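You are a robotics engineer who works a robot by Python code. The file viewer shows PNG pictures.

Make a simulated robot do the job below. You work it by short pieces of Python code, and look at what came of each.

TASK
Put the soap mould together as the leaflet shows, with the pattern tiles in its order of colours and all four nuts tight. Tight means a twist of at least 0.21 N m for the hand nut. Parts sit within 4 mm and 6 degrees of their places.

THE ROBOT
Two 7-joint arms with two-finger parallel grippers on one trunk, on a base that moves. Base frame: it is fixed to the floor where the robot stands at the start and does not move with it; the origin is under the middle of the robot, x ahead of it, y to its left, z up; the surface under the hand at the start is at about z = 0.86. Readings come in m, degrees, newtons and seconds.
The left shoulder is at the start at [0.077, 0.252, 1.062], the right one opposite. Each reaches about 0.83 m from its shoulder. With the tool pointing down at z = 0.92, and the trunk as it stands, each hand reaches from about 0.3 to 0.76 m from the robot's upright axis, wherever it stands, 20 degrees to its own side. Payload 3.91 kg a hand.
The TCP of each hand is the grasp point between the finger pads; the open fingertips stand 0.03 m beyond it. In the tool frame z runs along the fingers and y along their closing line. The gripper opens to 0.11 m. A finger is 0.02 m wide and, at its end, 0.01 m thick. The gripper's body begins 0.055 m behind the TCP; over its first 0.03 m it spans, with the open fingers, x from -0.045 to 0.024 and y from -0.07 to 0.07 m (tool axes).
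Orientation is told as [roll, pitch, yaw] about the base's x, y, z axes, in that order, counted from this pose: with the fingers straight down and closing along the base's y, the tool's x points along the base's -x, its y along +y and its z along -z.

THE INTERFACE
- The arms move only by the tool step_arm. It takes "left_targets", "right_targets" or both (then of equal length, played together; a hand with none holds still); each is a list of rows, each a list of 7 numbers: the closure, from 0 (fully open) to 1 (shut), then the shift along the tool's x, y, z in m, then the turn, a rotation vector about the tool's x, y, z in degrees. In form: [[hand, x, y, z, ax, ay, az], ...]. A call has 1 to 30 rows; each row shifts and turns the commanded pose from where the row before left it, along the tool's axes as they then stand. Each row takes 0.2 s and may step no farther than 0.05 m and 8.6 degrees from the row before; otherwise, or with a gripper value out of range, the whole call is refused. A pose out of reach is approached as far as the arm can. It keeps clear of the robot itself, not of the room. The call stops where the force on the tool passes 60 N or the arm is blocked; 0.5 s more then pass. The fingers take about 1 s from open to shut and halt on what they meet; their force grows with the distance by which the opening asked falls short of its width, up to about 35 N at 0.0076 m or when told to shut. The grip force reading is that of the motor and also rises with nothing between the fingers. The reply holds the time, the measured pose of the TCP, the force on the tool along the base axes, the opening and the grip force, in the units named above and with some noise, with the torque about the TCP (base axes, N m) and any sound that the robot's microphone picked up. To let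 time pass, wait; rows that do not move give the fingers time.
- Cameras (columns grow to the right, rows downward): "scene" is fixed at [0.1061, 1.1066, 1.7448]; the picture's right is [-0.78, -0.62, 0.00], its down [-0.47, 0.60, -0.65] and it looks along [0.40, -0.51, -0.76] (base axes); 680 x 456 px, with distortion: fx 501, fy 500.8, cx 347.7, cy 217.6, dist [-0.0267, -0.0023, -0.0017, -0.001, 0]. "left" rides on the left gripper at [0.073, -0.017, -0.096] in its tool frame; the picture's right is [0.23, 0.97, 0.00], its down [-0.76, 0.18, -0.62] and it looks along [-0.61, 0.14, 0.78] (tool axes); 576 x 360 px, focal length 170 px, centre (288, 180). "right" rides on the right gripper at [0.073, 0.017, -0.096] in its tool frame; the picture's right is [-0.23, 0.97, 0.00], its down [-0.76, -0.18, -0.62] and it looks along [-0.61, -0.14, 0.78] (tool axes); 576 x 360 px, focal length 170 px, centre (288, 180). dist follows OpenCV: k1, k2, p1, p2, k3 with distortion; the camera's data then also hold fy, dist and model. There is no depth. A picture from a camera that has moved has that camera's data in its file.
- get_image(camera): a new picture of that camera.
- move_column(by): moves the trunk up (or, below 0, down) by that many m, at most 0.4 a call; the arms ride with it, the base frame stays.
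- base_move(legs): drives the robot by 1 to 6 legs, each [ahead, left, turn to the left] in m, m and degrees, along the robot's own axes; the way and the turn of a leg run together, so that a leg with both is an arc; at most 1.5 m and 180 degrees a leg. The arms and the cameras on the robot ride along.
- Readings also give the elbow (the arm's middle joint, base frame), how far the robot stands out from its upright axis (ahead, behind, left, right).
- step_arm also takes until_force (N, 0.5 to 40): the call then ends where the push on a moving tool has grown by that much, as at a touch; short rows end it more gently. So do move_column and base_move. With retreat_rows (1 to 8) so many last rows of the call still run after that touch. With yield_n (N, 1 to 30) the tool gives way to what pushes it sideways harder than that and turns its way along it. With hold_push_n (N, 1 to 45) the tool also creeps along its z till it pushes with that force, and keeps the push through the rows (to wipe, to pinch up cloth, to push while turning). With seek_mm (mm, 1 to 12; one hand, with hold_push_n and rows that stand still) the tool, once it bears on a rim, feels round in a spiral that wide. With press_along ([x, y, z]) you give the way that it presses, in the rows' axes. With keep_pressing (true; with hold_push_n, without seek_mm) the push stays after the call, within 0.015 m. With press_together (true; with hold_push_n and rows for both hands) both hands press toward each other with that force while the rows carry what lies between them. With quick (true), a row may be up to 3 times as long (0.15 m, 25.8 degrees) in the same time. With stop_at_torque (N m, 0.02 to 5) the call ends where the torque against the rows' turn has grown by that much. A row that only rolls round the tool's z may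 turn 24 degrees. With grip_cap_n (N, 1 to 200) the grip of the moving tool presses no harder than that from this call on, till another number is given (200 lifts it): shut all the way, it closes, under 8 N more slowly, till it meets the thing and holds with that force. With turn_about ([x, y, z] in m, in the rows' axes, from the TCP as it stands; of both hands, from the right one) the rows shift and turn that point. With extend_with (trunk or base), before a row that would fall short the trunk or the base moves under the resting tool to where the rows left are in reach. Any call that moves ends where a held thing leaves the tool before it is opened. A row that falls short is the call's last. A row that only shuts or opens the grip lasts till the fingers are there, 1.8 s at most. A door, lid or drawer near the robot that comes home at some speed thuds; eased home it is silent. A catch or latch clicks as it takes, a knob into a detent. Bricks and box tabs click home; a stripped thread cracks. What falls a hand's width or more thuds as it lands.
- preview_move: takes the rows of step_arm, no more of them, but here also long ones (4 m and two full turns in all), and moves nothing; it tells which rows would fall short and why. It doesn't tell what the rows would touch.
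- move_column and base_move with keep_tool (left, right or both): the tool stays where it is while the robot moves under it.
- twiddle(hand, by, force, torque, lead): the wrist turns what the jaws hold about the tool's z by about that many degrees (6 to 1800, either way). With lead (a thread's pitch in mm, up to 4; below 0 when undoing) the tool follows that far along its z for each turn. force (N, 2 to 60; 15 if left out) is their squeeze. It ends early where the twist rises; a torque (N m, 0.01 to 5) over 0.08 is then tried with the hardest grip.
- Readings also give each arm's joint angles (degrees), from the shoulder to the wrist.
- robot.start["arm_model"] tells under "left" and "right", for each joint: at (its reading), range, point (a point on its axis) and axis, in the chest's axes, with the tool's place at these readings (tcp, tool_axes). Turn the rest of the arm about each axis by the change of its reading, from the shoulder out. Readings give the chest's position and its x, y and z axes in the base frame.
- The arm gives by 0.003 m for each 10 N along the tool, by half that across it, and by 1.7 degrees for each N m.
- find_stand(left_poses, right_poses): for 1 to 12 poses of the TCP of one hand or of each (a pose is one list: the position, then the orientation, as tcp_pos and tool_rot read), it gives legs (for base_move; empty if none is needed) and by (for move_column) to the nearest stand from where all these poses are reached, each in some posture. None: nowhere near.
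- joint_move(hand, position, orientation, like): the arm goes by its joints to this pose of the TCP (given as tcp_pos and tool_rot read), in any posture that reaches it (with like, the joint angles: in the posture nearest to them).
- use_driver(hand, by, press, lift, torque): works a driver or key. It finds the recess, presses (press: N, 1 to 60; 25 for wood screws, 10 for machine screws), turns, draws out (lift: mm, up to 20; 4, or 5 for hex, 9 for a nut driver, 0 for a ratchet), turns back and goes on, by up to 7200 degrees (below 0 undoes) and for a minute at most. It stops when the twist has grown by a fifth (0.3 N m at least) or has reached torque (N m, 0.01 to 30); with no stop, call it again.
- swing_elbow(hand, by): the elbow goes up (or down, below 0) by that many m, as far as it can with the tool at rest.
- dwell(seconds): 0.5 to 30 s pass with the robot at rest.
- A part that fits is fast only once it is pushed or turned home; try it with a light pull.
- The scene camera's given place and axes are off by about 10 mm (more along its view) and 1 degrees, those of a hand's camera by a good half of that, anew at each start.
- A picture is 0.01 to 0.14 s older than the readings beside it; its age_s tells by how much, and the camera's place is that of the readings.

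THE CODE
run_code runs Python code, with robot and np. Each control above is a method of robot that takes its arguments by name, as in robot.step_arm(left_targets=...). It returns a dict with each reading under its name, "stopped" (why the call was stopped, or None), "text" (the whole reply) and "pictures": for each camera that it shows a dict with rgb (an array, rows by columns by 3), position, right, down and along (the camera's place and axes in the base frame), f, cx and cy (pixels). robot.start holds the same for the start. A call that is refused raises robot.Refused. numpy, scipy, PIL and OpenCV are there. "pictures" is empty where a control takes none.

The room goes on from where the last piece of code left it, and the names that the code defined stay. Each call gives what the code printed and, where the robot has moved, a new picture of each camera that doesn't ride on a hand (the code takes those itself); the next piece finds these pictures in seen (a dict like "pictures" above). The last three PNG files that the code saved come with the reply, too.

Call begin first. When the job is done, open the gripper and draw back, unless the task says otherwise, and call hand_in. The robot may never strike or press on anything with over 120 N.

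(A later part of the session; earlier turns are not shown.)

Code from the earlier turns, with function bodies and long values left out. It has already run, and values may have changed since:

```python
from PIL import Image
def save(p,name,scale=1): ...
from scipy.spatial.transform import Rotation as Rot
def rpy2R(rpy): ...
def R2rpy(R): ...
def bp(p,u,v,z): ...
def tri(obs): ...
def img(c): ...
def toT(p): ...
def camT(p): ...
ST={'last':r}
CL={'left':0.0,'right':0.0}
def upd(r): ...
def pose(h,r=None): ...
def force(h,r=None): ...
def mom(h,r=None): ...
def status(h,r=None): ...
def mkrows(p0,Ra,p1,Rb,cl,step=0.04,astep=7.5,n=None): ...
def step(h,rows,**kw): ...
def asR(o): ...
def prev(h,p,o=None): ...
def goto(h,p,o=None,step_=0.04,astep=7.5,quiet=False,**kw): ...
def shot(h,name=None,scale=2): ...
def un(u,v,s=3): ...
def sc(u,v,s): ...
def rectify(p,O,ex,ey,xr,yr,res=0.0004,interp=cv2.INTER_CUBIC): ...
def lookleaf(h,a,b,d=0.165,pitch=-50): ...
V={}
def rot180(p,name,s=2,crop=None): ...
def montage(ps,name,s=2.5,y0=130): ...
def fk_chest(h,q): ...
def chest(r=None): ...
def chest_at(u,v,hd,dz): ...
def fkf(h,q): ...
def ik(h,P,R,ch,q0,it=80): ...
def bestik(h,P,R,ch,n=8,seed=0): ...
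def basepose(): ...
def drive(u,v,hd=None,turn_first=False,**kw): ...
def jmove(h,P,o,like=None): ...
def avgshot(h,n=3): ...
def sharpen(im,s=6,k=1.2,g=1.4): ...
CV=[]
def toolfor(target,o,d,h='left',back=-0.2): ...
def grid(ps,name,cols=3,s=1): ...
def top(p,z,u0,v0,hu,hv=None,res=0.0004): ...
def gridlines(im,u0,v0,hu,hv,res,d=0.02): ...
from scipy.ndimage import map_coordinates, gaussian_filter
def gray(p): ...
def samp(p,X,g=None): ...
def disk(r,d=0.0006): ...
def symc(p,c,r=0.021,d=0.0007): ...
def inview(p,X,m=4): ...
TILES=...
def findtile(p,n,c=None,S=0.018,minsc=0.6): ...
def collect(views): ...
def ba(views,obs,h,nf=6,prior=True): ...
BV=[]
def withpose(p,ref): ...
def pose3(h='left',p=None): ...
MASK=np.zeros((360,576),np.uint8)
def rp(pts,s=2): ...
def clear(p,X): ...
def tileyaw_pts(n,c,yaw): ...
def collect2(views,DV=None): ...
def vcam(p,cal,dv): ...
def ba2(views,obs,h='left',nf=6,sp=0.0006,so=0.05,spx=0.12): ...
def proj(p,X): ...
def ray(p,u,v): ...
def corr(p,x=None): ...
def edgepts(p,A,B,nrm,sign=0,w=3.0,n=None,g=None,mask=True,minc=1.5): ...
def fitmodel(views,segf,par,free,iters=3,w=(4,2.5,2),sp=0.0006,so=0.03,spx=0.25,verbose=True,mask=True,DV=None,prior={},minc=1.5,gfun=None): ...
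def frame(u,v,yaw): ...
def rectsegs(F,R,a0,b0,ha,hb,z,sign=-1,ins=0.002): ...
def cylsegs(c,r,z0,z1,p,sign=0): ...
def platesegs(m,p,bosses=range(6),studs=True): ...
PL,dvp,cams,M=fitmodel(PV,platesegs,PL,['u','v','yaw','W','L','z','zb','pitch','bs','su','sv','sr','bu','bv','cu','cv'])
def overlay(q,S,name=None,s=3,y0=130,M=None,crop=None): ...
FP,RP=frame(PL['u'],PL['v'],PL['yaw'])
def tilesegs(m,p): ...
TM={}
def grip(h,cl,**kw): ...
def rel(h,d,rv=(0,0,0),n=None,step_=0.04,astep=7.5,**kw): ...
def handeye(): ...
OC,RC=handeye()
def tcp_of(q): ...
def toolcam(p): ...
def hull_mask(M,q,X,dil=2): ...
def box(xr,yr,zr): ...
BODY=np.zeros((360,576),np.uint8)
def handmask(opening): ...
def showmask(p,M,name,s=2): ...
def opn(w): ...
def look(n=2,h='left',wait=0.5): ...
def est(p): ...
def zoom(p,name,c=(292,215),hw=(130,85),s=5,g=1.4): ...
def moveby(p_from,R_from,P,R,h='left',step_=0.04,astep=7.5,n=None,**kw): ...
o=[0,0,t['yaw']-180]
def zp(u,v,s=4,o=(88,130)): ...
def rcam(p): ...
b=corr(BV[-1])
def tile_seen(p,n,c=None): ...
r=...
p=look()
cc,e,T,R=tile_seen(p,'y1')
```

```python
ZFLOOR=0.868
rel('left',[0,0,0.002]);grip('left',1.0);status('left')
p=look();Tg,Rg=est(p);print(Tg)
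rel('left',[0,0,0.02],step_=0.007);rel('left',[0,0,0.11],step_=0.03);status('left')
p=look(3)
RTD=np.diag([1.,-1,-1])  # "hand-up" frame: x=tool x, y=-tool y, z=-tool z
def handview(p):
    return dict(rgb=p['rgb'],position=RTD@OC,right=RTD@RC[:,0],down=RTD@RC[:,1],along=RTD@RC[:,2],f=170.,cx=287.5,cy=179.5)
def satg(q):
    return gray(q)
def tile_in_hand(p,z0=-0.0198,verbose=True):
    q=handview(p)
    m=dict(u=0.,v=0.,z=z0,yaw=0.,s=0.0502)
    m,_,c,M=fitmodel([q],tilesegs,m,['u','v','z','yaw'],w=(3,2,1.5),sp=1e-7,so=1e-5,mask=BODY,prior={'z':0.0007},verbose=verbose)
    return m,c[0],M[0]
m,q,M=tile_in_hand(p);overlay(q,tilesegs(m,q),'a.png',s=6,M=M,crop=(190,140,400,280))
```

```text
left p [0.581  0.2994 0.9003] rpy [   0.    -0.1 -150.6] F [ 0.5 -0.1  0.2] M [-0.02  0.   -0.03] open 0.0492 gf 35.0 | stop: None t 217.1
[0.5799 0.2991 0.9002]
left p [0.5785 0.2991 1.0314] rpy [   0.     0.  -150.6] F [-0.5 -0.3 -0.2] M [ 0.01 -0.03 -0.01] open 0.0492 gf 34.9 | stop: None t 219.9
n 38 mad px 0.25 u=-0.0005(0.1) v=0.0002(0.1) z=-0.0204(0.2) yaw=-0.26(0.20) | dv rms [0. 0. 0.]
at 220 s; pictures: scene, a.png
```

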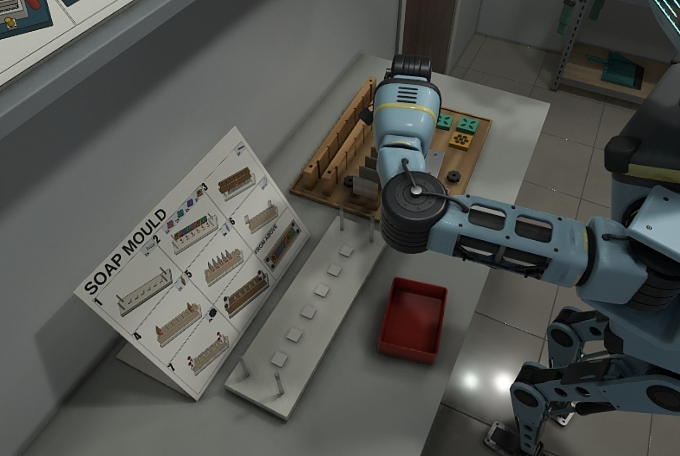

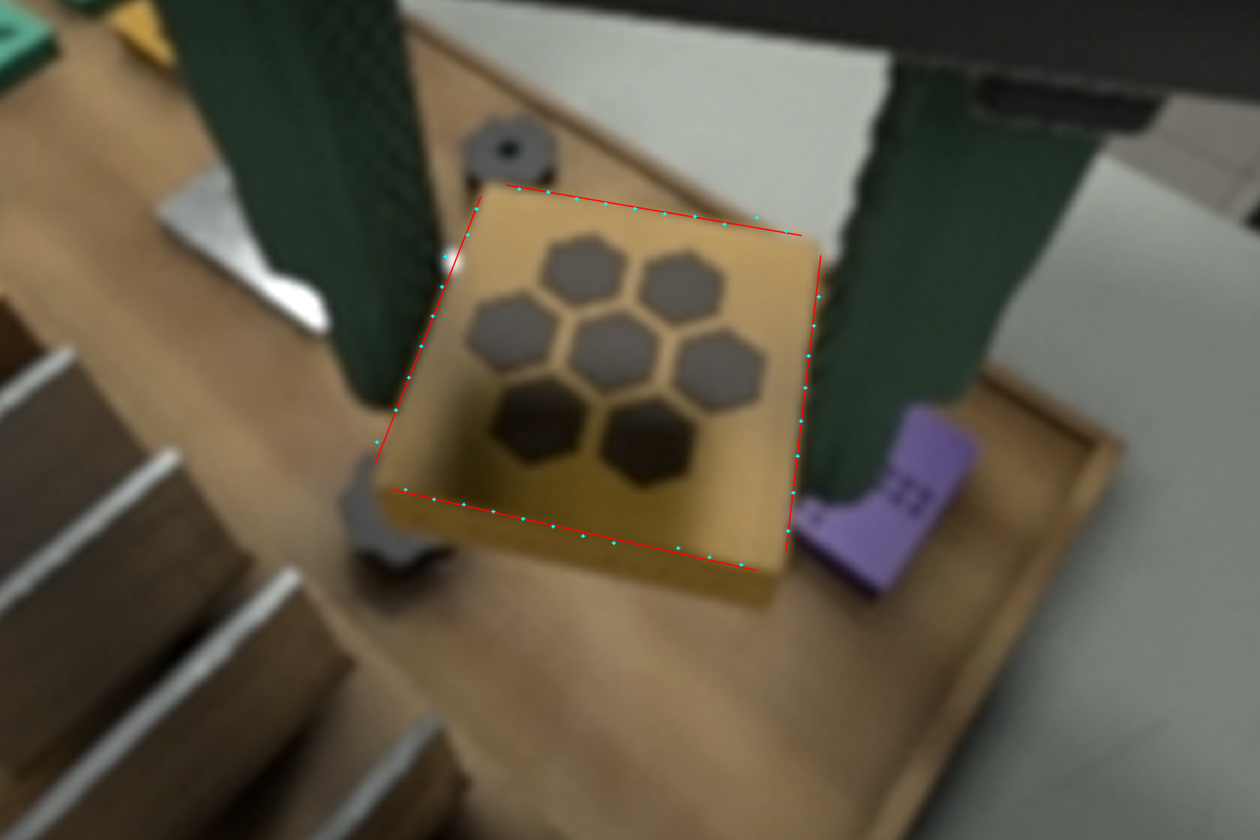

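```python
PLACED={}
def heldmask(p,pts,opening=None):
    M=handmask(p['open'] if opening is None else opening)
    if pts is not None: hull_mask(M,toolcam(p),pts,3)
    return M
def tile_box(m): return box([m['u']-0.0255,m['u']+0.0255],[-m['v']-0.0255,-m['v']+0.0255],[-m['z'],-m['z']+0.0125])
def worldsegs(m,p):
    free=[k for k in range(6) if k not in PLACED]
    S=platesegs(m,p,free)
    for k,t in PLACED.items():
        if t is not None: S+=tilesegs(t,p)
    return S
def locate(p,M,segf=None,verbose=True):
    _,d,c,Ms=fitmodel([p],segf or worldsegs,PL,[],mask=M,sp=0.0006,so=0.05,verbose=False,w=(3,2,1.5))
    T,R=tcp_of(c[0])
    if verbose: print('  loc n',len(Ms[0]),'shift mm',np.round(d[0,:3]*1e3,1),'deg',np.round(np.degrees(d[0,3:]),2),end=' ')
    return T,R,c[0],Ms[0]
def servo(target,Rt,off,pts,segf=None,tol=0.00035,atol=0.2,nmax=4,ztol=0.001):
    """bring tool point off (tool frame) to target with tool orientation Rt"""
    Rt=asR(Rt)
    for i in range(nmax+1):
        p=look();T,R,q,Ms=locate(p,heldmask(p,pts),segf)
        e=np.array(target)-(T+R@off);er=np.degrees(Rot.from_matrix(Rt@R.T).as_rotvec())
        print('err mm',np.round(e*1e3,2),'deg',np.round(er,2))
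        if (np.linalg.norm(e[:2])<tol and abs(e[2])<ztol and np.abs(er).max()<atol) or i==nmax: break
        moveby(T,R,np.array(target)-Rt@off,Rt,step_=0.01)
    return p,T,R,q,Ms,e
def bosspos(k,z): return FP(0,(k-2.5)*PL['pitch'],z)
oP=[0,0,-90+PL['yaw']]
k=5;off=np.array([m['u'],-m['v'],-m['z']]);mh=m
goto('left',[0.61,0.45,1.04],oP,quiet=True)
goto('left',bosspos(k,1.04),oP,quiet=True)
goto('left',bosspos(k,0.94),oP,step_=0.025)
p,T,R,q,Ms,e=servo(bosspos(k,0.8904+0.003+0.0125),oP,off,tile_box(mh))
overlay(q,worldsegs(PL,q),'a.png',s=3,M=Ms)
```

```text
left p [0.6231 0.7648 0.9431] rpy [  0.3   0.1 -90.5] F [ 0.  -0.4 -1.1] M [ 0.02  0.03 -0.04] open 0.0492 gf 35.1 | stop: None t 225.8
  loc n 56 shift mm [-0.3 -0.2  1. ] deg [-0.01  0.02 -0.03] err mm [  0.8    2.11 -17.89] deg [ 0.03  0.13 -0.19]
  loc n 58 shift mm [0.3 0.  0.5] deg [-0.01  0.02 -0.03] err mm [-0.22  0.21  0.59] deg [ 0.02  0.11 -0.18]
at 228 s; pictures: scene, a.png
```

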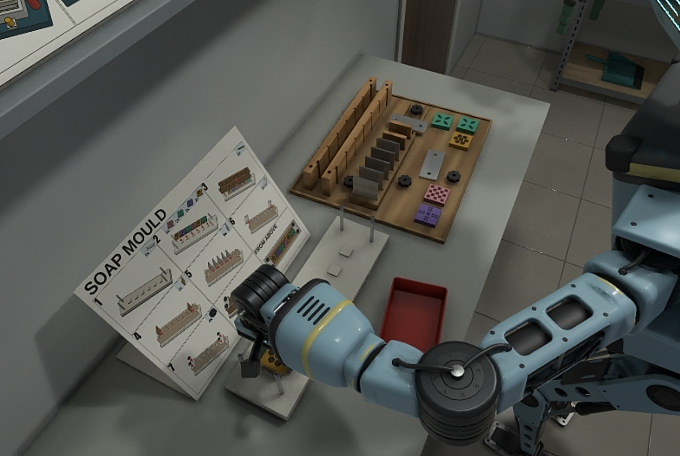

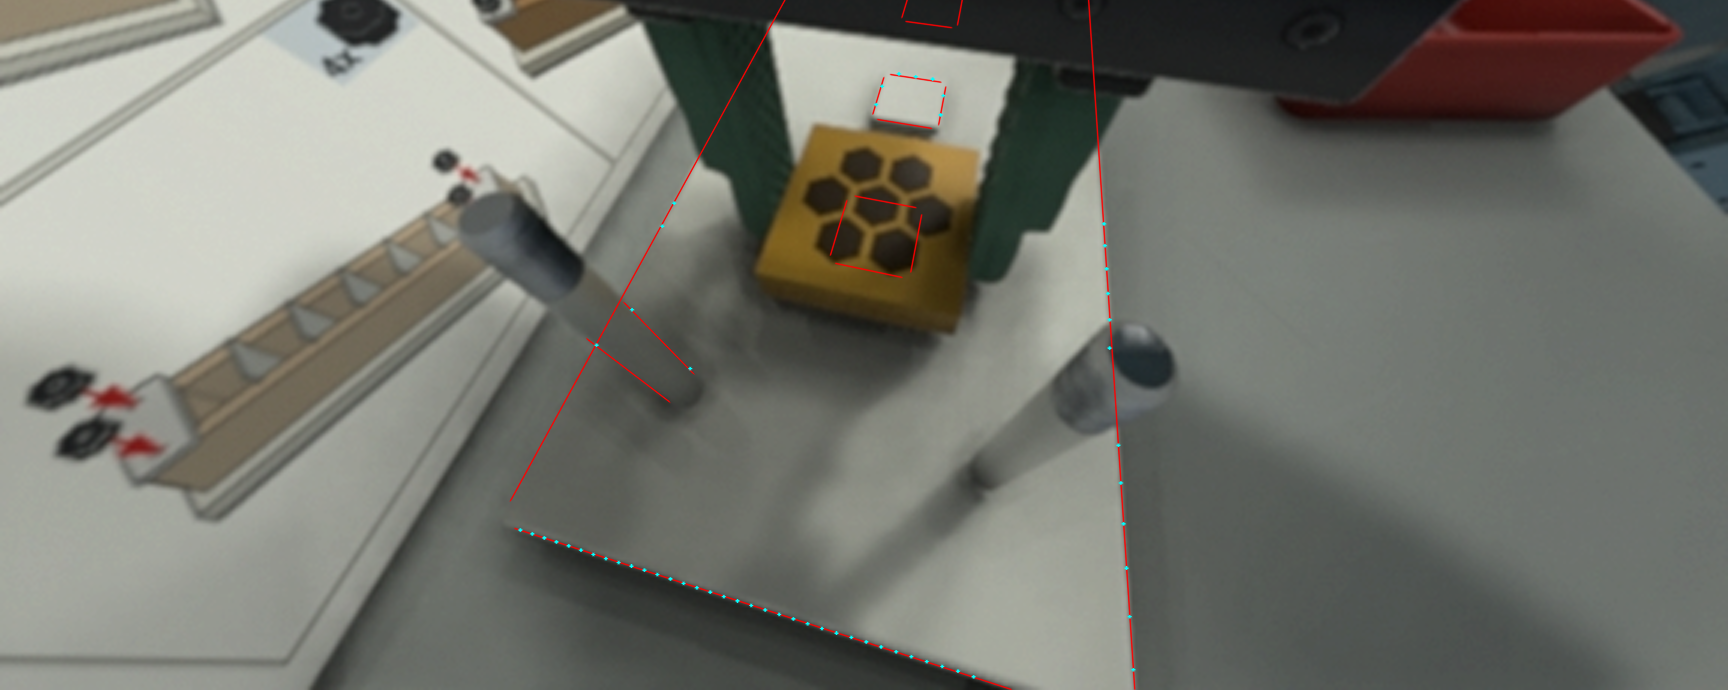

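```python
def down(dz,f=3,st=0.001,R=None,**kw):
    r=rel('left',[0,0,-dz],step_=st,until_force=f,**kw);return r
r=down(0.012,4);status('left')
p=look();T,R,q,Ms=locate(p,heldmask(p,tile_box(mh)));m2,_,_=tile_in_hand(p,mh['z'])
print('tile top centre',T+R@np.array([m2['u'],-m2['v'],-m2['z']]),'target',bosspos(k,0.898));status('left')
zoom(p,'a.png')
```

```text
left p [0.6239 0.7673 0.9192] rpy [  0.1  -0.1 -90.6] F [ 0.2 -0.1  0.3] M [ 0.    0.02 -0.02] open 0.0492 gf 35.0 | stop: stopped in row 11 (left hand): the force on the tool changed by as much as was asked; the commanded pose now lies on the row's line, as far along as the tool got t 230.3
  loc n 59 shift mm [-0.8 -0.1  0.6] deg [-0.02  0.05 -0.01] n 34 mad px 0.14 u=-0.0008(0.1) v=-0.0001(0.1) z=-0.0215(0.2) yaw=-0.35(0.19) | dv rms [0. 0. 0.]
tile top centre [0.6229 0.7666 0.8982] target [0.6231 0.7666 0.898 ]
left p [0.6239 0.7674 0.9192] rpy [  0.1  -0.1 -90.6] F [ 0.2  0.8 -0.3] M [0.   0.02 0.03] open 0.0492 gf 34.7 | stop: None t 230.8
at 231 s; pictures: scene, a.png
```

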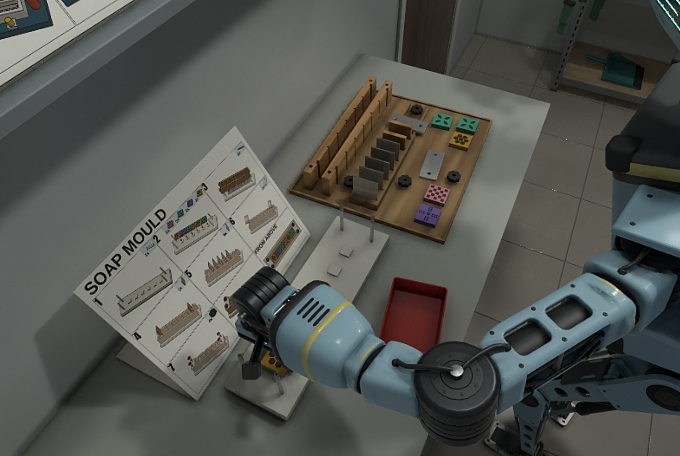

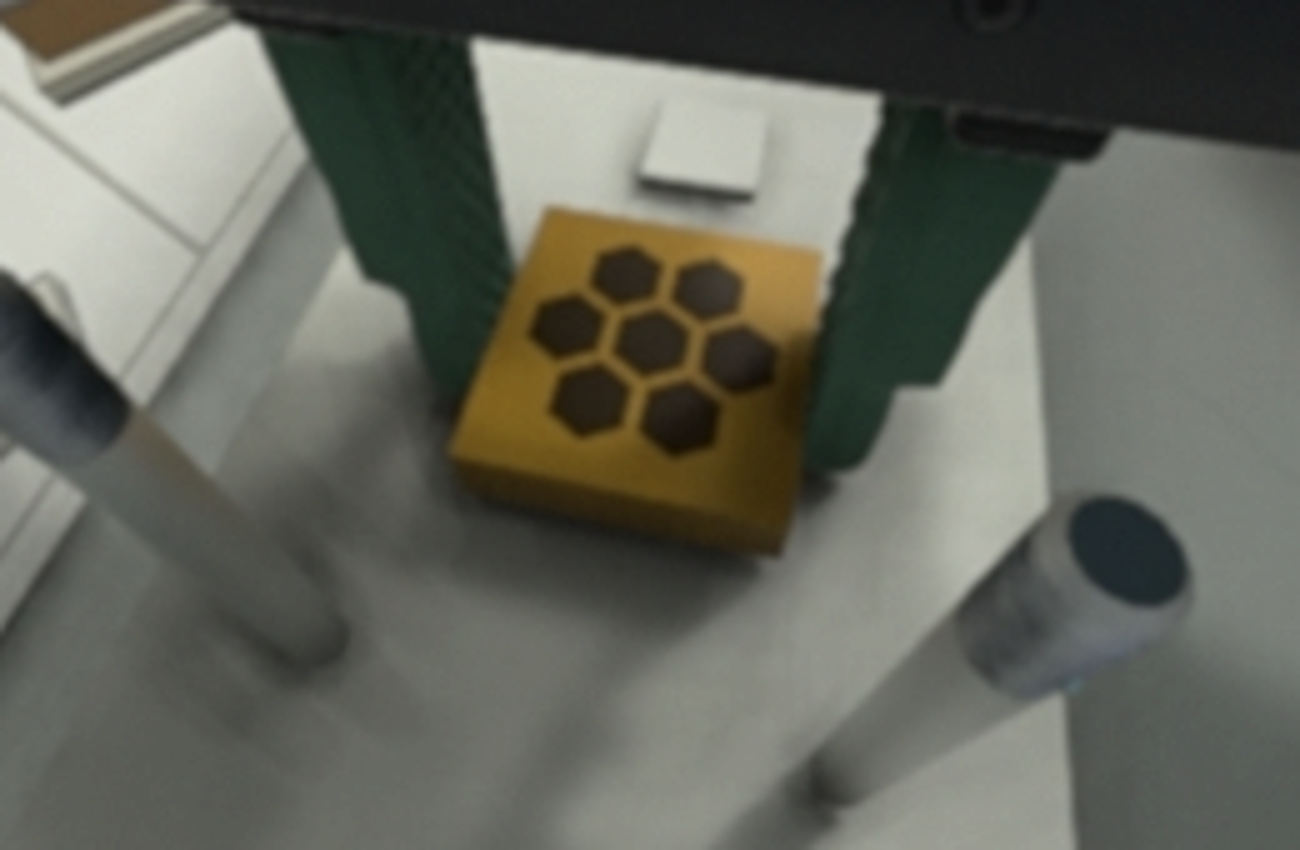

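```python
def sounds(r):
    return [l for l in r['text'].split('\n') if any(w in l.lower() for w in ['sound','heard','click','thud','micro','crack'])]
r=down(0.005,10,0.0007);status('left');print(sounds(r))
p=look();T,R,q,Ms=locate(p,heldmask(p,tile_box(mh)));print(T)
r=grip('left',opn(0.060));status('left');print(sounds(r))
rel('left',[0,0,0.025],step_=0.01)
def meas_tile(k,p):
    PLACED.setdefault(k,None)
    c=bosspos(k,0.898);M=handmask(p['open']);M2=M.copy();hull_mask(M2,corr(p),c+box([-0.025,0.025],[-0.025,0.025],[-0.0125,0]),2)
    T,R,q,Ms=locate(p,M2);q=dict(q);q.pop('hand',None)
    m=dict(u=c[0],v=c[1],z=0.898,yaw=PL['yaw'],s=0.0502)
    m,_,cs,Mm=fitmodel([q],tilesegs,m,['u','v','z','yaw'],w=(3,2,1.5),sp=1e-7,so=1e-5,mask=M,prior={'z':0.003})
    print('tile',k,'off mm',np.round((np.array([m['u'],m['v'],m['z']])-c)*1e3,1),'yaw',round(m['yaw']-PL['yaw'],2));return m,q,Mm[0]
p=look();m,q,Ms=meas_tile(5,p);PLACED[5]=m
overlay(q,worldsegs(PL,q),'a.png',s=3,M=Ms)
rel('left',[0,0,0.09]);status('left')
```

```text
left p [0.6238 0.7672 0.9192] rpy [  0.1  -0.1 -90.6] F [-0.   0.4 -0.5] M [0.   0.02 0.02] open 0.0492 gf 35.1 | stop: stopped in row 8 (left hand): the force on the tool changed by as much as was asked; the commanded pose now lies on the row's line, as far along as the tool got t 233.1
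[]
  loc n 59 shift mm [-0.7 -0.1  0.6] deg [-0.02  0.04 -0.01] [0.6228 0.7673 0.9197]
left p [0.6227 0.7677 0.9187] rpy [  0.1  -0.1 -90.6] F [ 0.6 -0.5 -0.3] M [0.01 0.02 0.01] open 0.0601 gf 0.1 | stop: None t 234.1
[]
  loc n 68 shift mm [0.  0.2 1.2] deg [ 0.01  0.01 -0.04] n 34 mad px 0.08 u=0.6229(0.1) v=0.7665(0.1) z=0.8979(0.2) yaw=-0.65(0.19) | dv rms [0. 0. 0.]
tile 5 off mm [-0.2 -0.2 -0.1] yaw 0.16
left p [0.6239 0.7648 1.0336] rpy [  0.2  -0.1 -90.6] F [-0.2 -0.2  0.9] M [-0.03  0.02 -0.03] open 0.0601 gf 0.0 | stop: None t 236.7
at 237 s; pictures: scene, a.png
```

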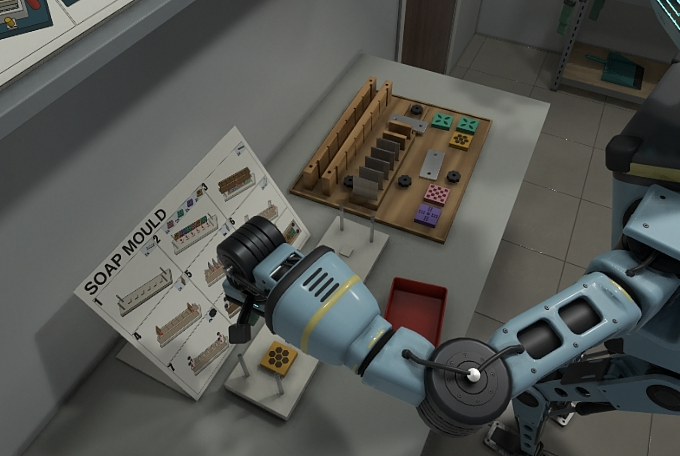

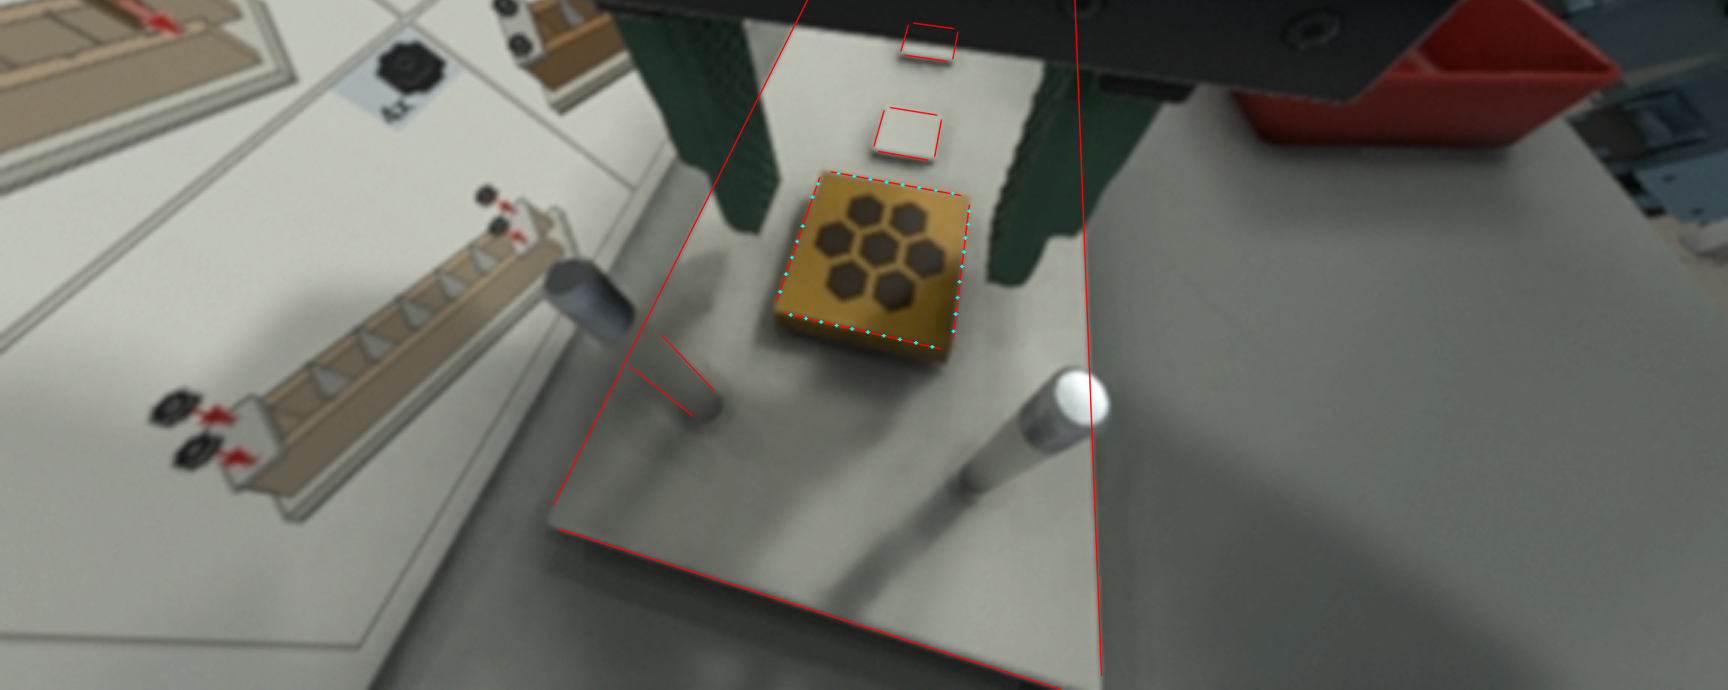

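```python
def tile_world(p,t):
    q=corr(p);q=dict(q);q.pop('hand',None)
    m,_,cs,Mm=fitmodel([q],tilesegs,dict(t,z=0.8805,s=0.0502),['u','v','yaw'],w=(4,2,1.5),sp=1e-7,so=1e-5,mask=handmask(p['open']),verbose=False)
    T,R=tcp_of(q);return m,T,R,len(Mm[0])
def pick_tile(n,dyaw=-90,w=0.059):
    t=TM[n];o=[0,0,t['yaw']+dyaw];CL['left']=opn(w)
    goto('left',[t['u'],t['v'],1.03],o,quiet=True)
    goto('left',[t['u'],t['v'],0.93],o,step_=0.025,quiet=True)
    p=look();m,T,R,nn=tile_world(p,t);print(n,'seen off mm',np.round([(m['u']-t['u'])*1e3,(m['v']-t['v'])*1e3,m['yaw']-t['yaw']],1),nn,'T',T)
    assert nn>20 and abs(m['u']-t['u'])<0.003 and abs(m['v']-t['v'])<0.003
    moveby(T,R,[m['u'],m['v'],0.917],o,step_=0.007)
    p=look();m,T,R,nn=tile_world(p,m);print('  T-tile',np.round((T-[m['u'],m['v'],0])*1e3,1))
    r=moveby(T,R,[m['u'],m['v'],0.9005],o,step_=0.004,until_force=4)
    if r['stopped']: status('left');raise Exception('touch')
    r=grip('left',1.0);status('left')
    assert 0.047<r['left_opening']<0.052
    rel('left',[0,0,0.02],step_=0.007);rel('left',[0,0,0.115],step_=0.03)
def place_tile(k):
    goto('left',bosspos(k,1.04),oP,quiet=True)
    goto('left',bosspos(k,0.94),oP,step_=0.025,quiet=True)
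    p=look(3);mh,q,Mh=tile_in_hand(p,-0.0205);off=np.array([mh['u'],-mh['v'],-mh['z']])
    p,T,R,q,Ms,e=servo(bosspos(k,0.8904+0.003+0.0125),oP,off,tile_box(mh),atol=0.4)
    r=down(0.012,6);status('left')
    p=look();T,R,q,Ms=locate(p,heldmask(p,tile_box(mh)));c=T+R@off;print('tile top centre err mm',np.round((c-bosspos(k,0.898))*1e3,1))
    if c[2]>0.8995 or not r['stopped']:
        zoom(p,'a.png');raise Exception('not seated')
    r=down(0.005,10,0.0007);print(sounds(r))
    grip('left',opn(0.060));rel('left',[0,0,0.025],step_=0.01)
    p=look();m,q,Ms=meas_tile(k,p);PLACED[k]=m
    overlay(q,worldsegs(PL,q),'a.png',s=2.5,M=Ms)
    rel('left',[0,0,0.09]);status('left')
pick_tile('purple');place_tile(4)
```

```text
purple seen off mm [-0.4 -4.5 -4.2] 15 T [0.4983 0.3116 0.9317]
Traceback (most recent call last):
  File "code44", line 33, in <module>
    pick_tile('purple');place_tile(4)
    ~~~~~~~~~^^^^^^^^^^
  File "code44", line 11, in pick_tile
    assert nn>20 and abs(m['u']-t['u'])<0.003 and abs(m['v']-t['v'])<0.003
           ^^^^^^^^^^^^^^^^^^^^^^^^^^^^^^^^^^^^^^^^^^^^^^^^^^^^^^^^^^^^^^^
AssertionError
at 242 s; pictures: scene
```

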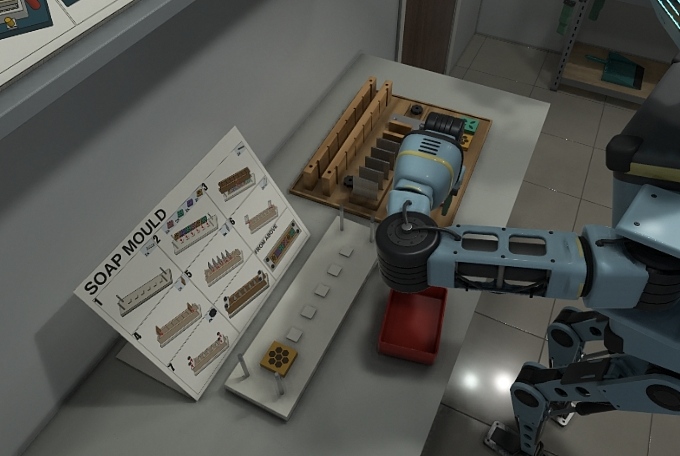

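```python
p=look();q=corr(p);overlay(q,tilesegs(TM['purple'],q),'a.png',s=6,crop=(190,140,400,280))
```

```text
at 242 s; pictures: scene, a.png
```

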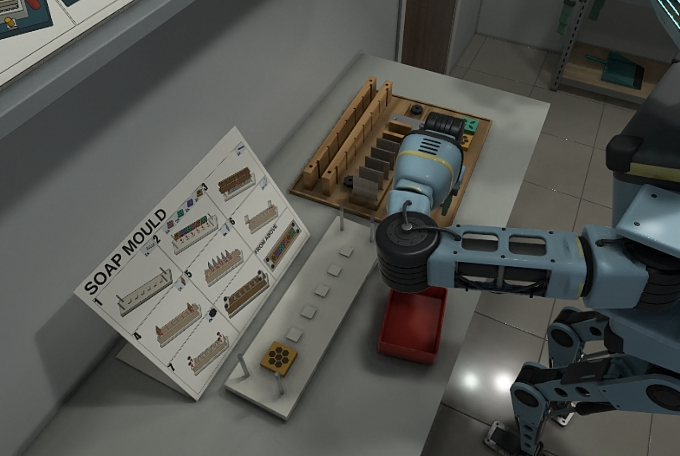

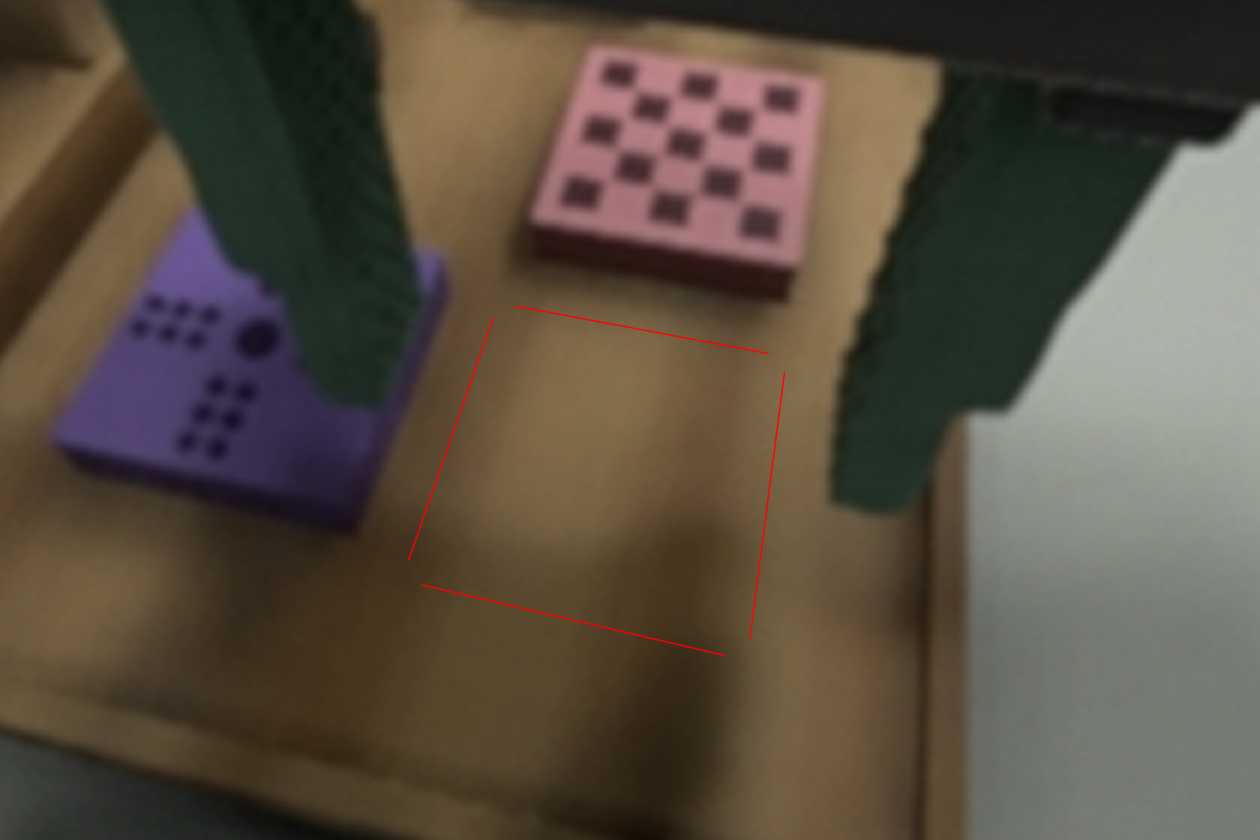

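```python
LOG=[]
def upd(r):
    if 'left_tcp_pos' in r:
        ST['last']=r;LOG.append(r['text'])
        known=('clock','left_','right_','left joints','right joints','trunk travel','robot x','stands out','chest ','stops so far','stopped in')
        for l in r['text'].split('\n'):
            if l.strip() and not l.startswith(known): print('   >>',l)
    return r
print(ST['last']['text'][-400:])
rel('left',[0,0,0.11],step_=0.03);p1=look()
goto('left',[0.52,0.18,1.06],[0,10,0],quiet=True);p2=look()
ims=[gridlines(top(corr(q),0.8805,0.58,0.15,0.15,0.27,0.0004),0.58,0.15,0.15,0.27,0.0004) for q in [p1,p2]]
Image.fromarray(np.clip(np.vstack(ims)*1.3,0,255).astype(np.uint8)).save('a.png')
```

```text
grasp_force: 0.1
right_joint angles: [133.8, 71.1, -90.7, 103.0, 101.9, -108.1, 48.7]
right_elbow: [0.1055, -0.2669, 1.2354]
trunk travel left (down, up): [-0.443, 0.071]
robot x, y, heading: [-0.0463, 0.2973, -2.5]
stands out: [0.52, 0.28, 0.48, 0.623]
chest position: [-0.0123, 0.296, 1.1938]
chest axes: [[0.9291, -0.0431, -0.3672], [0.0463, 0.9989, 0.0], [0.3668, -0.017, 0.9301]]
stops so far: 1
at 247 s; pictures: scene, a.png
```

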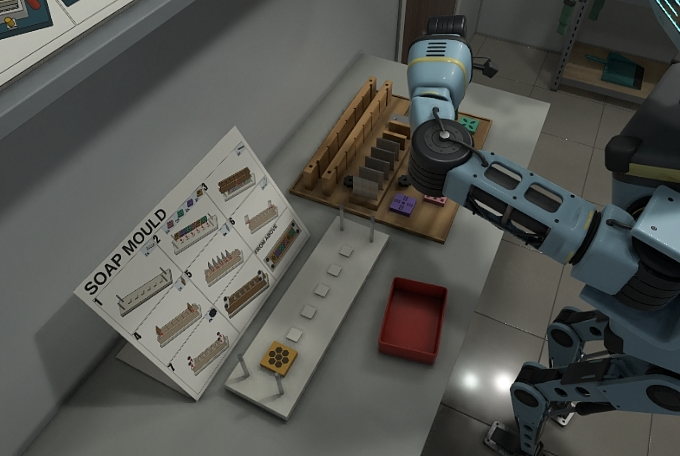

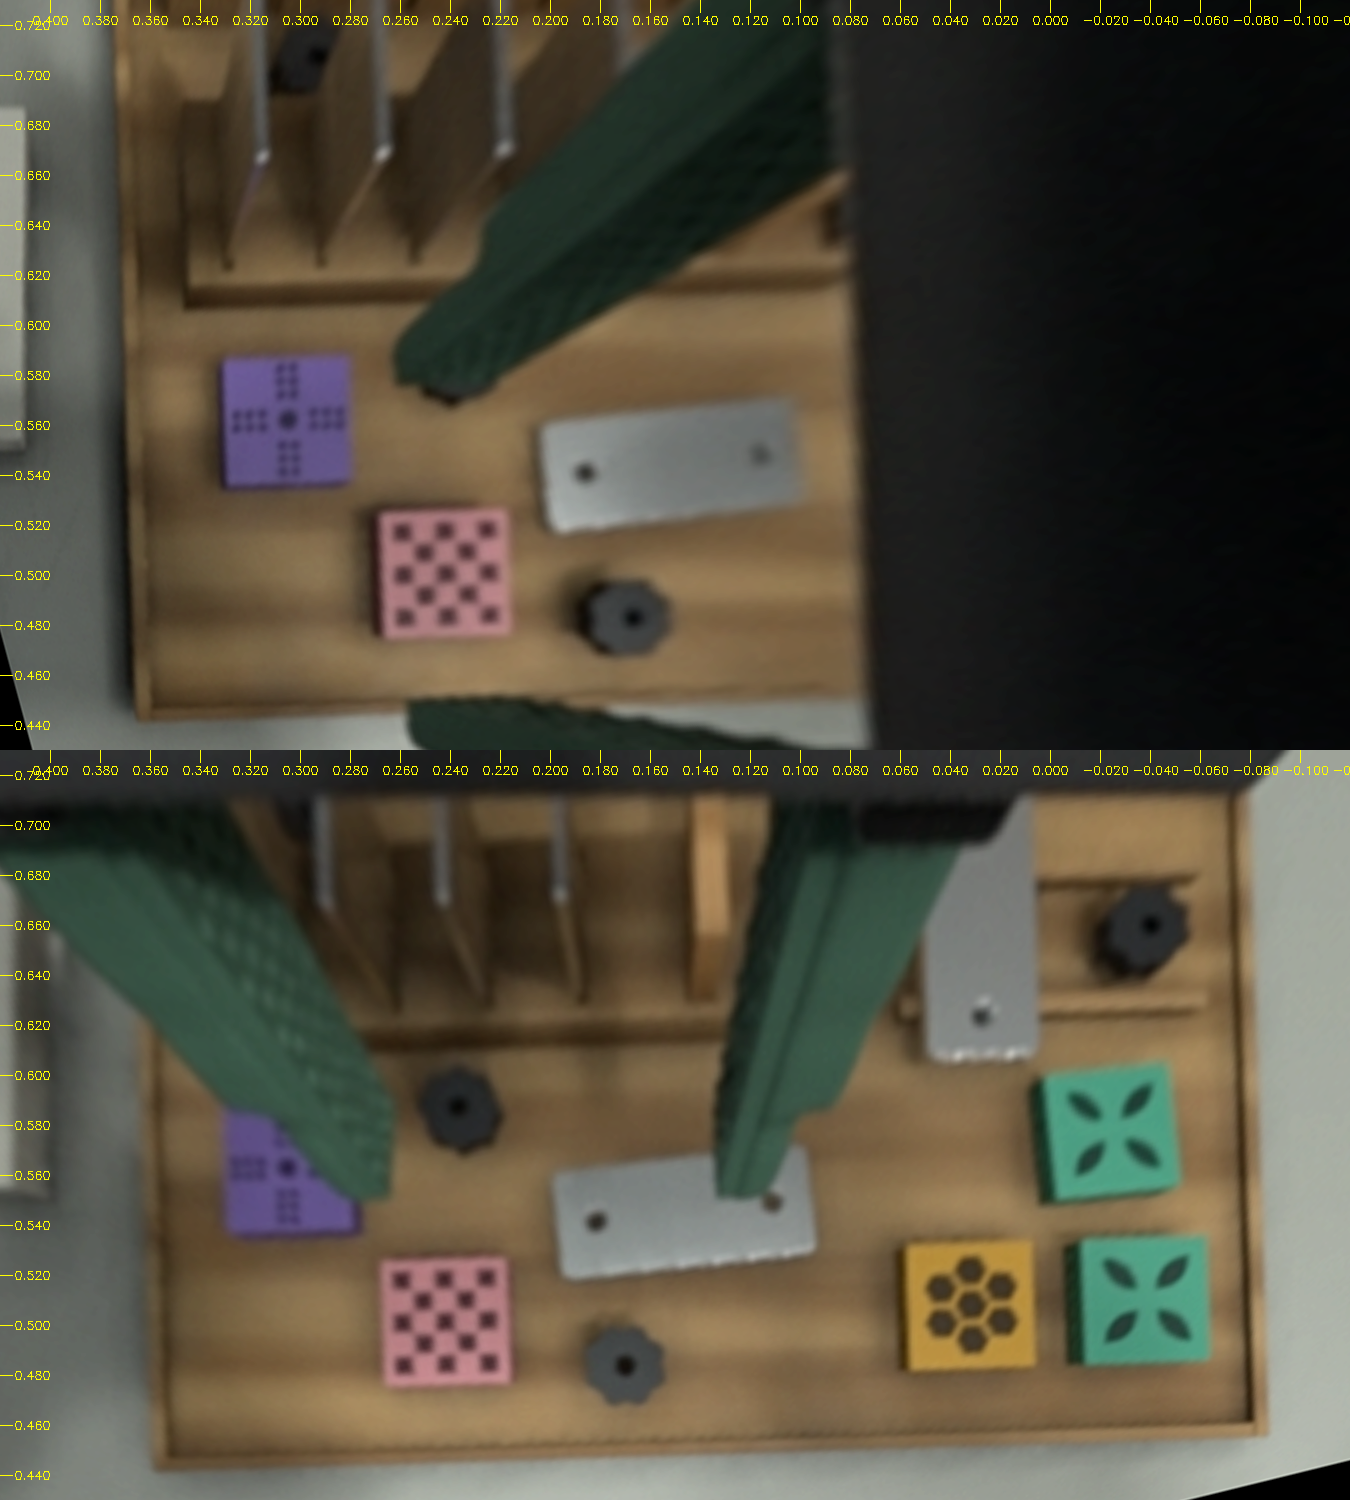

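```python
def edgepts(p,A,B,nrm,sign=0,w=3.0,n=None,g=None,mask=True,minc=1.5):
    A=np.array(A);B=np.array(B)
    G=[gray(p) if g is None else g] if (sign!=0 or g is not None) else [p['rgb'][...,c].astype(np.float32) for c in range(3)]
    if not(inview(p,A,-300) or inview(p,B,-300)): return []
    if min((A-p['position'])@p['along'],(B-p['position'])@p['along'])<0.01: return []
    L=np.linalg.norm(np.diff(proj(p,[A,B]),axis=0));n=n or max(1,int(L/5));out=[]
    ss=np.arange(-w-1,w+1.01,0.25)
    zA=(A-p['position'])@p['along'];zB=(B-p['position'])@p['along']
    for t in (np.arange(n)+0.5)/n:
        t=t*zA/(t*zA+(1-t)*zB)
        X=A+(B-A)*t
        if not inview(p,X,w+2): continue
        a,b,c=proj(p,[X,X+(B-A)*1e-3,X+np.array(nrm)*1e-4]);tg=(b-a)/np.linalg.norm(b-a);nn=np.array([-tg[1],tg[0]])
        if nn@(c-a)<0: nn=-nn
        hl=min(2.5,L/n/2);tt=np.linspace(-hl,hl,5)
        U=a+ss[:,None,None]*nn+tt[None,:,None]*tg
        if mask is not False:
            M=MASK if mask is True else mask
            if M[np.clip(U[...,1].round().astype(int),0,359),np.clip(U[...,0].round().astype(int),0,575)].any(): continue
        pr=np.array([map_coordinates(g_,[U[...,1],U[...,0]],order=3,prefilter=False,mode='nearest').mean(1) for g_ in G])
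        d=(pr[:,4:]-pr[:,:-4]);s2=ss[2:-2];d=np.sqrt((d**2).mean(0)) if sign==0 else d[0]*sign
        k=int(np.argmax(d))
        if k in(0,len(d)-1) or d[k]<minc: continue
        s=s2[k]+0.25*0.5*(d[k-1]-d[k+1])/(d[k-1]-2*d[k]+d[k+1])
        out.append((t,a+s*nn,nn,d[k]))
    return out
m,T,R,nn=tile_world(p1,dict(u=0.562,v=0.305,yaw=1.5));print(m,nn);TM['purple']=m
pick_tile('purple');place_tile(4)
```

```text
{'u': np.float64(0.562195104168505), 'v': np.float64(0.30507961253441396), 'yaw': np.float64(1.8463558373129358), 'z': 0.8805, 's': 0.0502} 20
purple seen off mm [ 0.3 -0.2 -0.2] 34 T [0.5619 0.3039 0.9293]
  T-tile [ -0.3  -1.2 916.9]
left p [0.5639 0.3057 0.9001] rpy [  0.1  -0.1 -88.4] F [ 0.3 -0.3  0.1] M [-0.01  0.01  0.04] open 0.0492 gf 34.5 | stop: None t 255.3
n 36 mad px 0.21 u=-0.0006(0.1) v=0.0001(0.1) z=-0.0225(0.2) yaw=-0.40(0.20) | dv rms [0. 0. 0.]
  loc n 118 shift mm [-0.9 -1.2  0.7] deg [-0.   -0.05 -0.03] err mm [  1.49   0.47 -13.39] deg [0.01 0.16 0.14]
  loc n 119 shift mm [-0.1 -0.1  0.6] deg [-0.01 -0.03 -0.03] err mm [-0.57  0.52  1.1 ] deg [ 0.21 -0.36  0.1 ]
  loc n 101 shift mm [-0.8 -0.4  1.5] deg [-0.03 -0.07 -0.  ] err mm [-0.   -1.95  0.14] deg [-0.01  0.1   0.12]
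  loc n 114 shift mm [ 0.  -0.8  0.4] deg [-0.01 -0.06 -0.04] err mm [0.48 0.91 0.34] deg [-0.01  0.11  0.12]
  loc n 119 shift mm [-0.5 -0.8  0.4] deg [-0.01 -0.04  0.  ] err mm [-0.45  0.5  -0.45] deg [-0.09  0.08  0.15]
left p [0.6234 0.7123 0.9205] rpy [  0.    0.1 -90.9] F [ 0.   0.1 -0.3] M [ 0.   -0.04 -0.03] open 0.0492 gf 35.4 | stop: stopped in row 13 (left hand): the force on the tool changed by as much as was asked; the commanded pose now lies on the row's line, as far along as the tool got t 270.0
  loc n 112 shift mm [-0.5 -1.1 -0. ] deg [ 0.01 -0.03 -0.03] tile top centre err mm [ 0.1 -0.9 -0. ]
[]
  loc n 111 shift mm [-0.  -0.6  0.4] deg [0.02 0.01 0.03] n 31 mad px 0.08 u=0.6231(0.1) v=0.7110(0.1) z=0.8970(0.3) yaw=-0.59(0.20) | dv rms [0. 0. 0.]
tile 4 off mm [ 0.8 -1.  -1. ] yaw 0.22
left p [0.6237 0.7141 1.0352] rpy [ -0.1   0.  -90.9] F [-0.3 -0.3  0.5] M [ 0.01  0.01 -0.01] open 0.0601 gf 0.1 | stop: None t 276.0
at 276 s; pictures: scene, a.png
```

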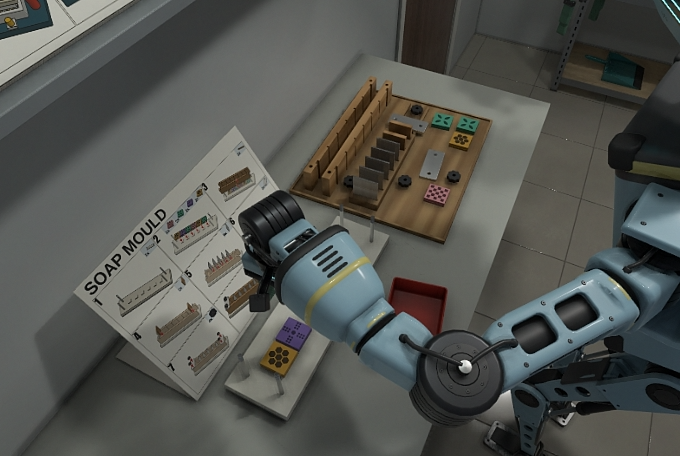

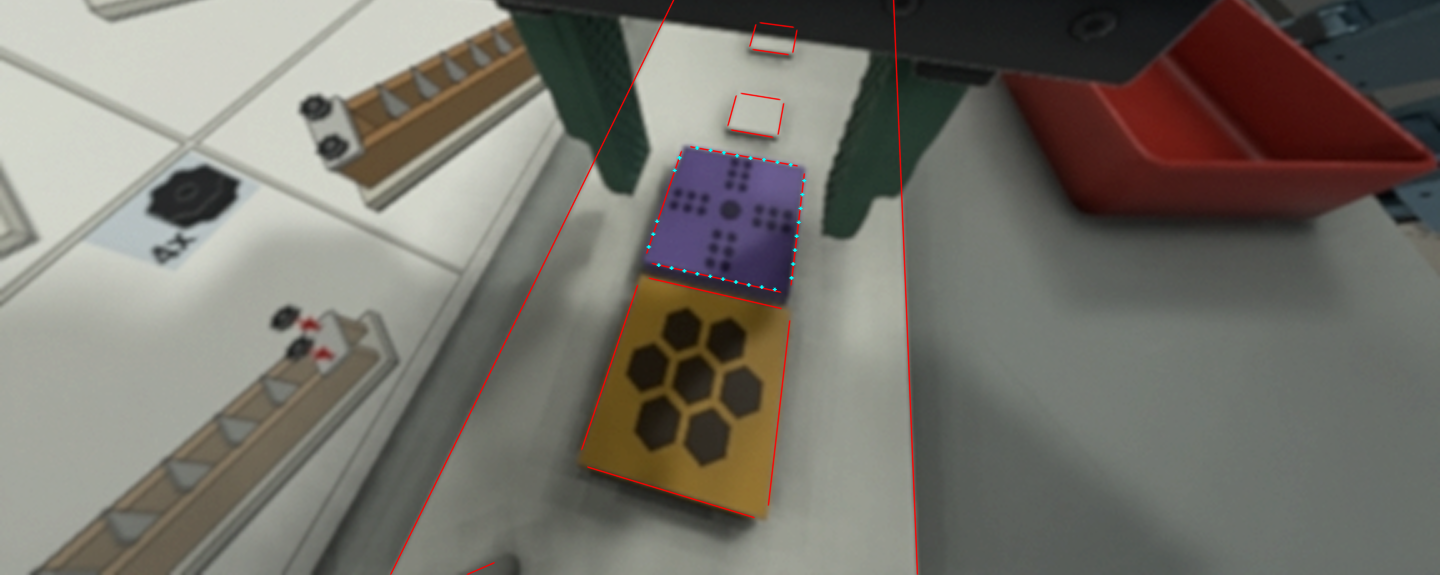

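```python
def servo_down(xy,zs,Rt,off,pts,segf=None,gain=0.85,force=6,tol=0.0004,extra=2,loc=None):
    """descend through heights zs (of tool point off), correcting sideways on the way"""
    Rt=asR(Rt);zs=list(zs);i=0
    while True:
        p=look();T,R,q,Ms=locate(p,heldmask(p,pts),segf) if loc is None else loc(p)
        c=T+R@off;e=np.array(xy)[:2]-c[:2];er=np.degrees(Rot.from_matrix(Rt@R.T).as_rotvec())
        print('z %.4f err mm'%c[2],np.round(e*1e3,2),'deg',np.round(er,2))
        if i>=len(zs):
            if np.linalg.norm(e)<tol or i>=len(zs)+extra: break
            d=np.r_[e*0.6,-0.0003];R2=R
        else:
            d=np.r_[e*(1 if i==0 else gain),zs[i]-c[2]];R2=Rt if (i==0 and np.abs(er).max()>0.3) else R
        r=moveby(T,R,c+d-R2@off,R2,step_=0.004,until_force=force);i+=1
        if r['stopped']: status('left');raise Exception('touch while lining up')
    return p,T,R,q,Ms,e
def place_tile(k):
    goto('left',bosspos(k,1.04),oP,quiet=True)
    goto('left',bosspos(k,0.948),oP,step_=0.025,quiet=True)
    p=look(3);mh,q,Mh=tile_in_hand(p,-0.0205);off=np.array([mh['u'],-mh['v'],-mh['z']])
    p,T,R,q,Ms,e=servo_down(bosspos(k,0),[0.918,0.912,0.9065],oP,off,tile_box(mh))
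    r=down(0.012,6);status('left')
    p=look();T,R,q,Ms=locate(p,heldmask(p,tile_box(mh)));c=T+R@off;print('tile top centre err mm',np.round((c-bosspos(k,0.898))*1e3,1))
    if c[2]>0.8998 or not r['stopped']:
        zoom(p,'a.png');raise Exception('not seated')
    r=down(0.005,10,0.0007)
    grip('left',opn(0.060));rel('left',[0,0,0.025],step_=0.01)
    p=look();m,q,Ms=meas_tile(k,p);PLACED[k]=dict(m,z=0.8979,u=bosspos(k,0)[0],v=bosspos(k,0)[1])
    overlay(q,worldsegs(PL,q),'a.png',s=2.5,M=Ms)
    rel('left',[0,0,0.09]);status('left')
PLACED[4].update(z=0.8979,v=0.7116)
pick_tile('pink');place_tile(2)
for hd,vv in [(-15,0.1),(-25,0.15),(-15,0.05)]:
    ch=chest_at(0.02,vv,hd,0.117)
    for P,y in [([0.51,-0.037,0.9],-88),([0.577,-0.024,1.03],6),([0.62,0.657,0.92],-90)]:
        q_,e_,mg,el=ik('left',P,[0,0,y],ch,[115,40,-92,95,95,-90,0 if y<0 else 90]);print(hd,vv,P,np.round(q_),round(e_,4),round(mg.min()))
```

```text
pink seen off mm [-0.2  1.   0.2] 34 T [0.5006 0.2409 0.9275]
  T-tile [  0.1   0.9 916.7]
left p [0.5021 0.2419 0.9021] rpy [  0.1   0.  -87.9] F [ 1.2 -0.1  0.5] M [ 0.01 -0.02  0.02] open 0.0488 gf 35.0 | stop: None t 284.9
n 33 mad px 0.10 u=-0.0012(0.1) v=0.0001(0.1) z=-0.0231(0.2) yaw=0.02(0.20) | dv rms [0. 0. 0.]
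  loc n 101 shift mm [-0.6 -0.1  0.8] deg [-0.01  0.03  0.05] z 0.9263 err mm [1.47 1.93] deg [-0.06  0.09 -0.16]
  loc n 74 shift mm [-0.  -0.5  0.2] deg [-0.02 -0.03  0.06] z 0.9175 err mm [-0.16  0.15] deg [-0.08  0.08 -0.15]
  loc n 76 shift mm [-0.   0.6 -0.8] deg [ 0.   -0.01  0.05] z 0.9126 err mm [0.69 0.4 ] deg [-0.05  0.12 -0.18]
  loc n 81 shift mm [-0.4 -0.1  0.2] deg [-0.01 -0.04  0.06] z 0.9065 err mm [-0.35 -0.19] deg [-0.01  0.13 -0.19]
left p [0.6214 0.6043 0.921 ] rpy [  0.1   0.1 -90.6] F [-1.3 -0.2  0.7] M [ 0.01 -0.01  0.  ] open 0.0488 gf 34.6 | stop: stopped in row 13 (left hand): the force on the tool changed by as much as was asked; the commanded pose now lies on the row's line, as far along as the tool got t 299.5
  loc n 50 shift mm [0.1 0.  0.4] deg [-0.01 -0.    0.01] tile top centre err mm [-0.2 -0.   0.1]
  loc n 81 shift mm [-0.1 -0.6 -1.1] deg [-0.03  0.01  0.04] n 29 mad px 0.06 u=0.6212(0.1) v=0.6026(0.1) z=0.8978(0.3) yaw=-0.51(0.20) | dv rms [0. 0. 0.]
tile 2 off mm [ 0.5 -0.1 -0.2] yaw 0.3
left p [0.6233 0.6059 1.0358] rpy [  0.1   0.1 -90.7] F [ 0.3 -0.9  0.2] M [ 0.    0.01 -0.01] open 0.0603 gf 0.1 | stop: None t 305.2
-15 0.1 [0.51, -0.037, 0.9] [ 107.    8. -100.   79.   88.  -79.   -2.] 0.0 31
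-15 0.1 [0.577, -0.024, 1.03] [ 122.    8. -101.   67.  103.  -85.   79.] 0.0 30
-15 0.1 [0.62, 0.657, 0.92] [103.  76. -93.  58.  94. -79. -94.] 0.0 36
-25 0.15 [0.51, -0.037, 0.9] [ 108.   14. -100.   81.   88.  -78.    5.] 0.0 37
-25 0.15 [0.577, -0.024, 1.03] [ 123.   15. -102.   71.  103.  -85.   85.] 0.0 30
-25 0.15 [0.62, 0.657, 0.92] [ 99.  94. -91.  75.  95. -76. -84.] 0.0 39
-15 0.05 [0.51, -0.037, 0.9] [ 108.   17. -101.   89.   87.  -78.   -0.] 0.0 37
-15 0.05 [0.577, -0.024, 1.03] [ 124.   17. -102.   77.  103.  -84.   80.] 0.0 31
-15 0.05 [0.62, 0.657, 0.92] [ 102.   73.  -93.   42.   97.  -80. -106.] 0.0 35
at 305 s; pictures: scene, a.png
```

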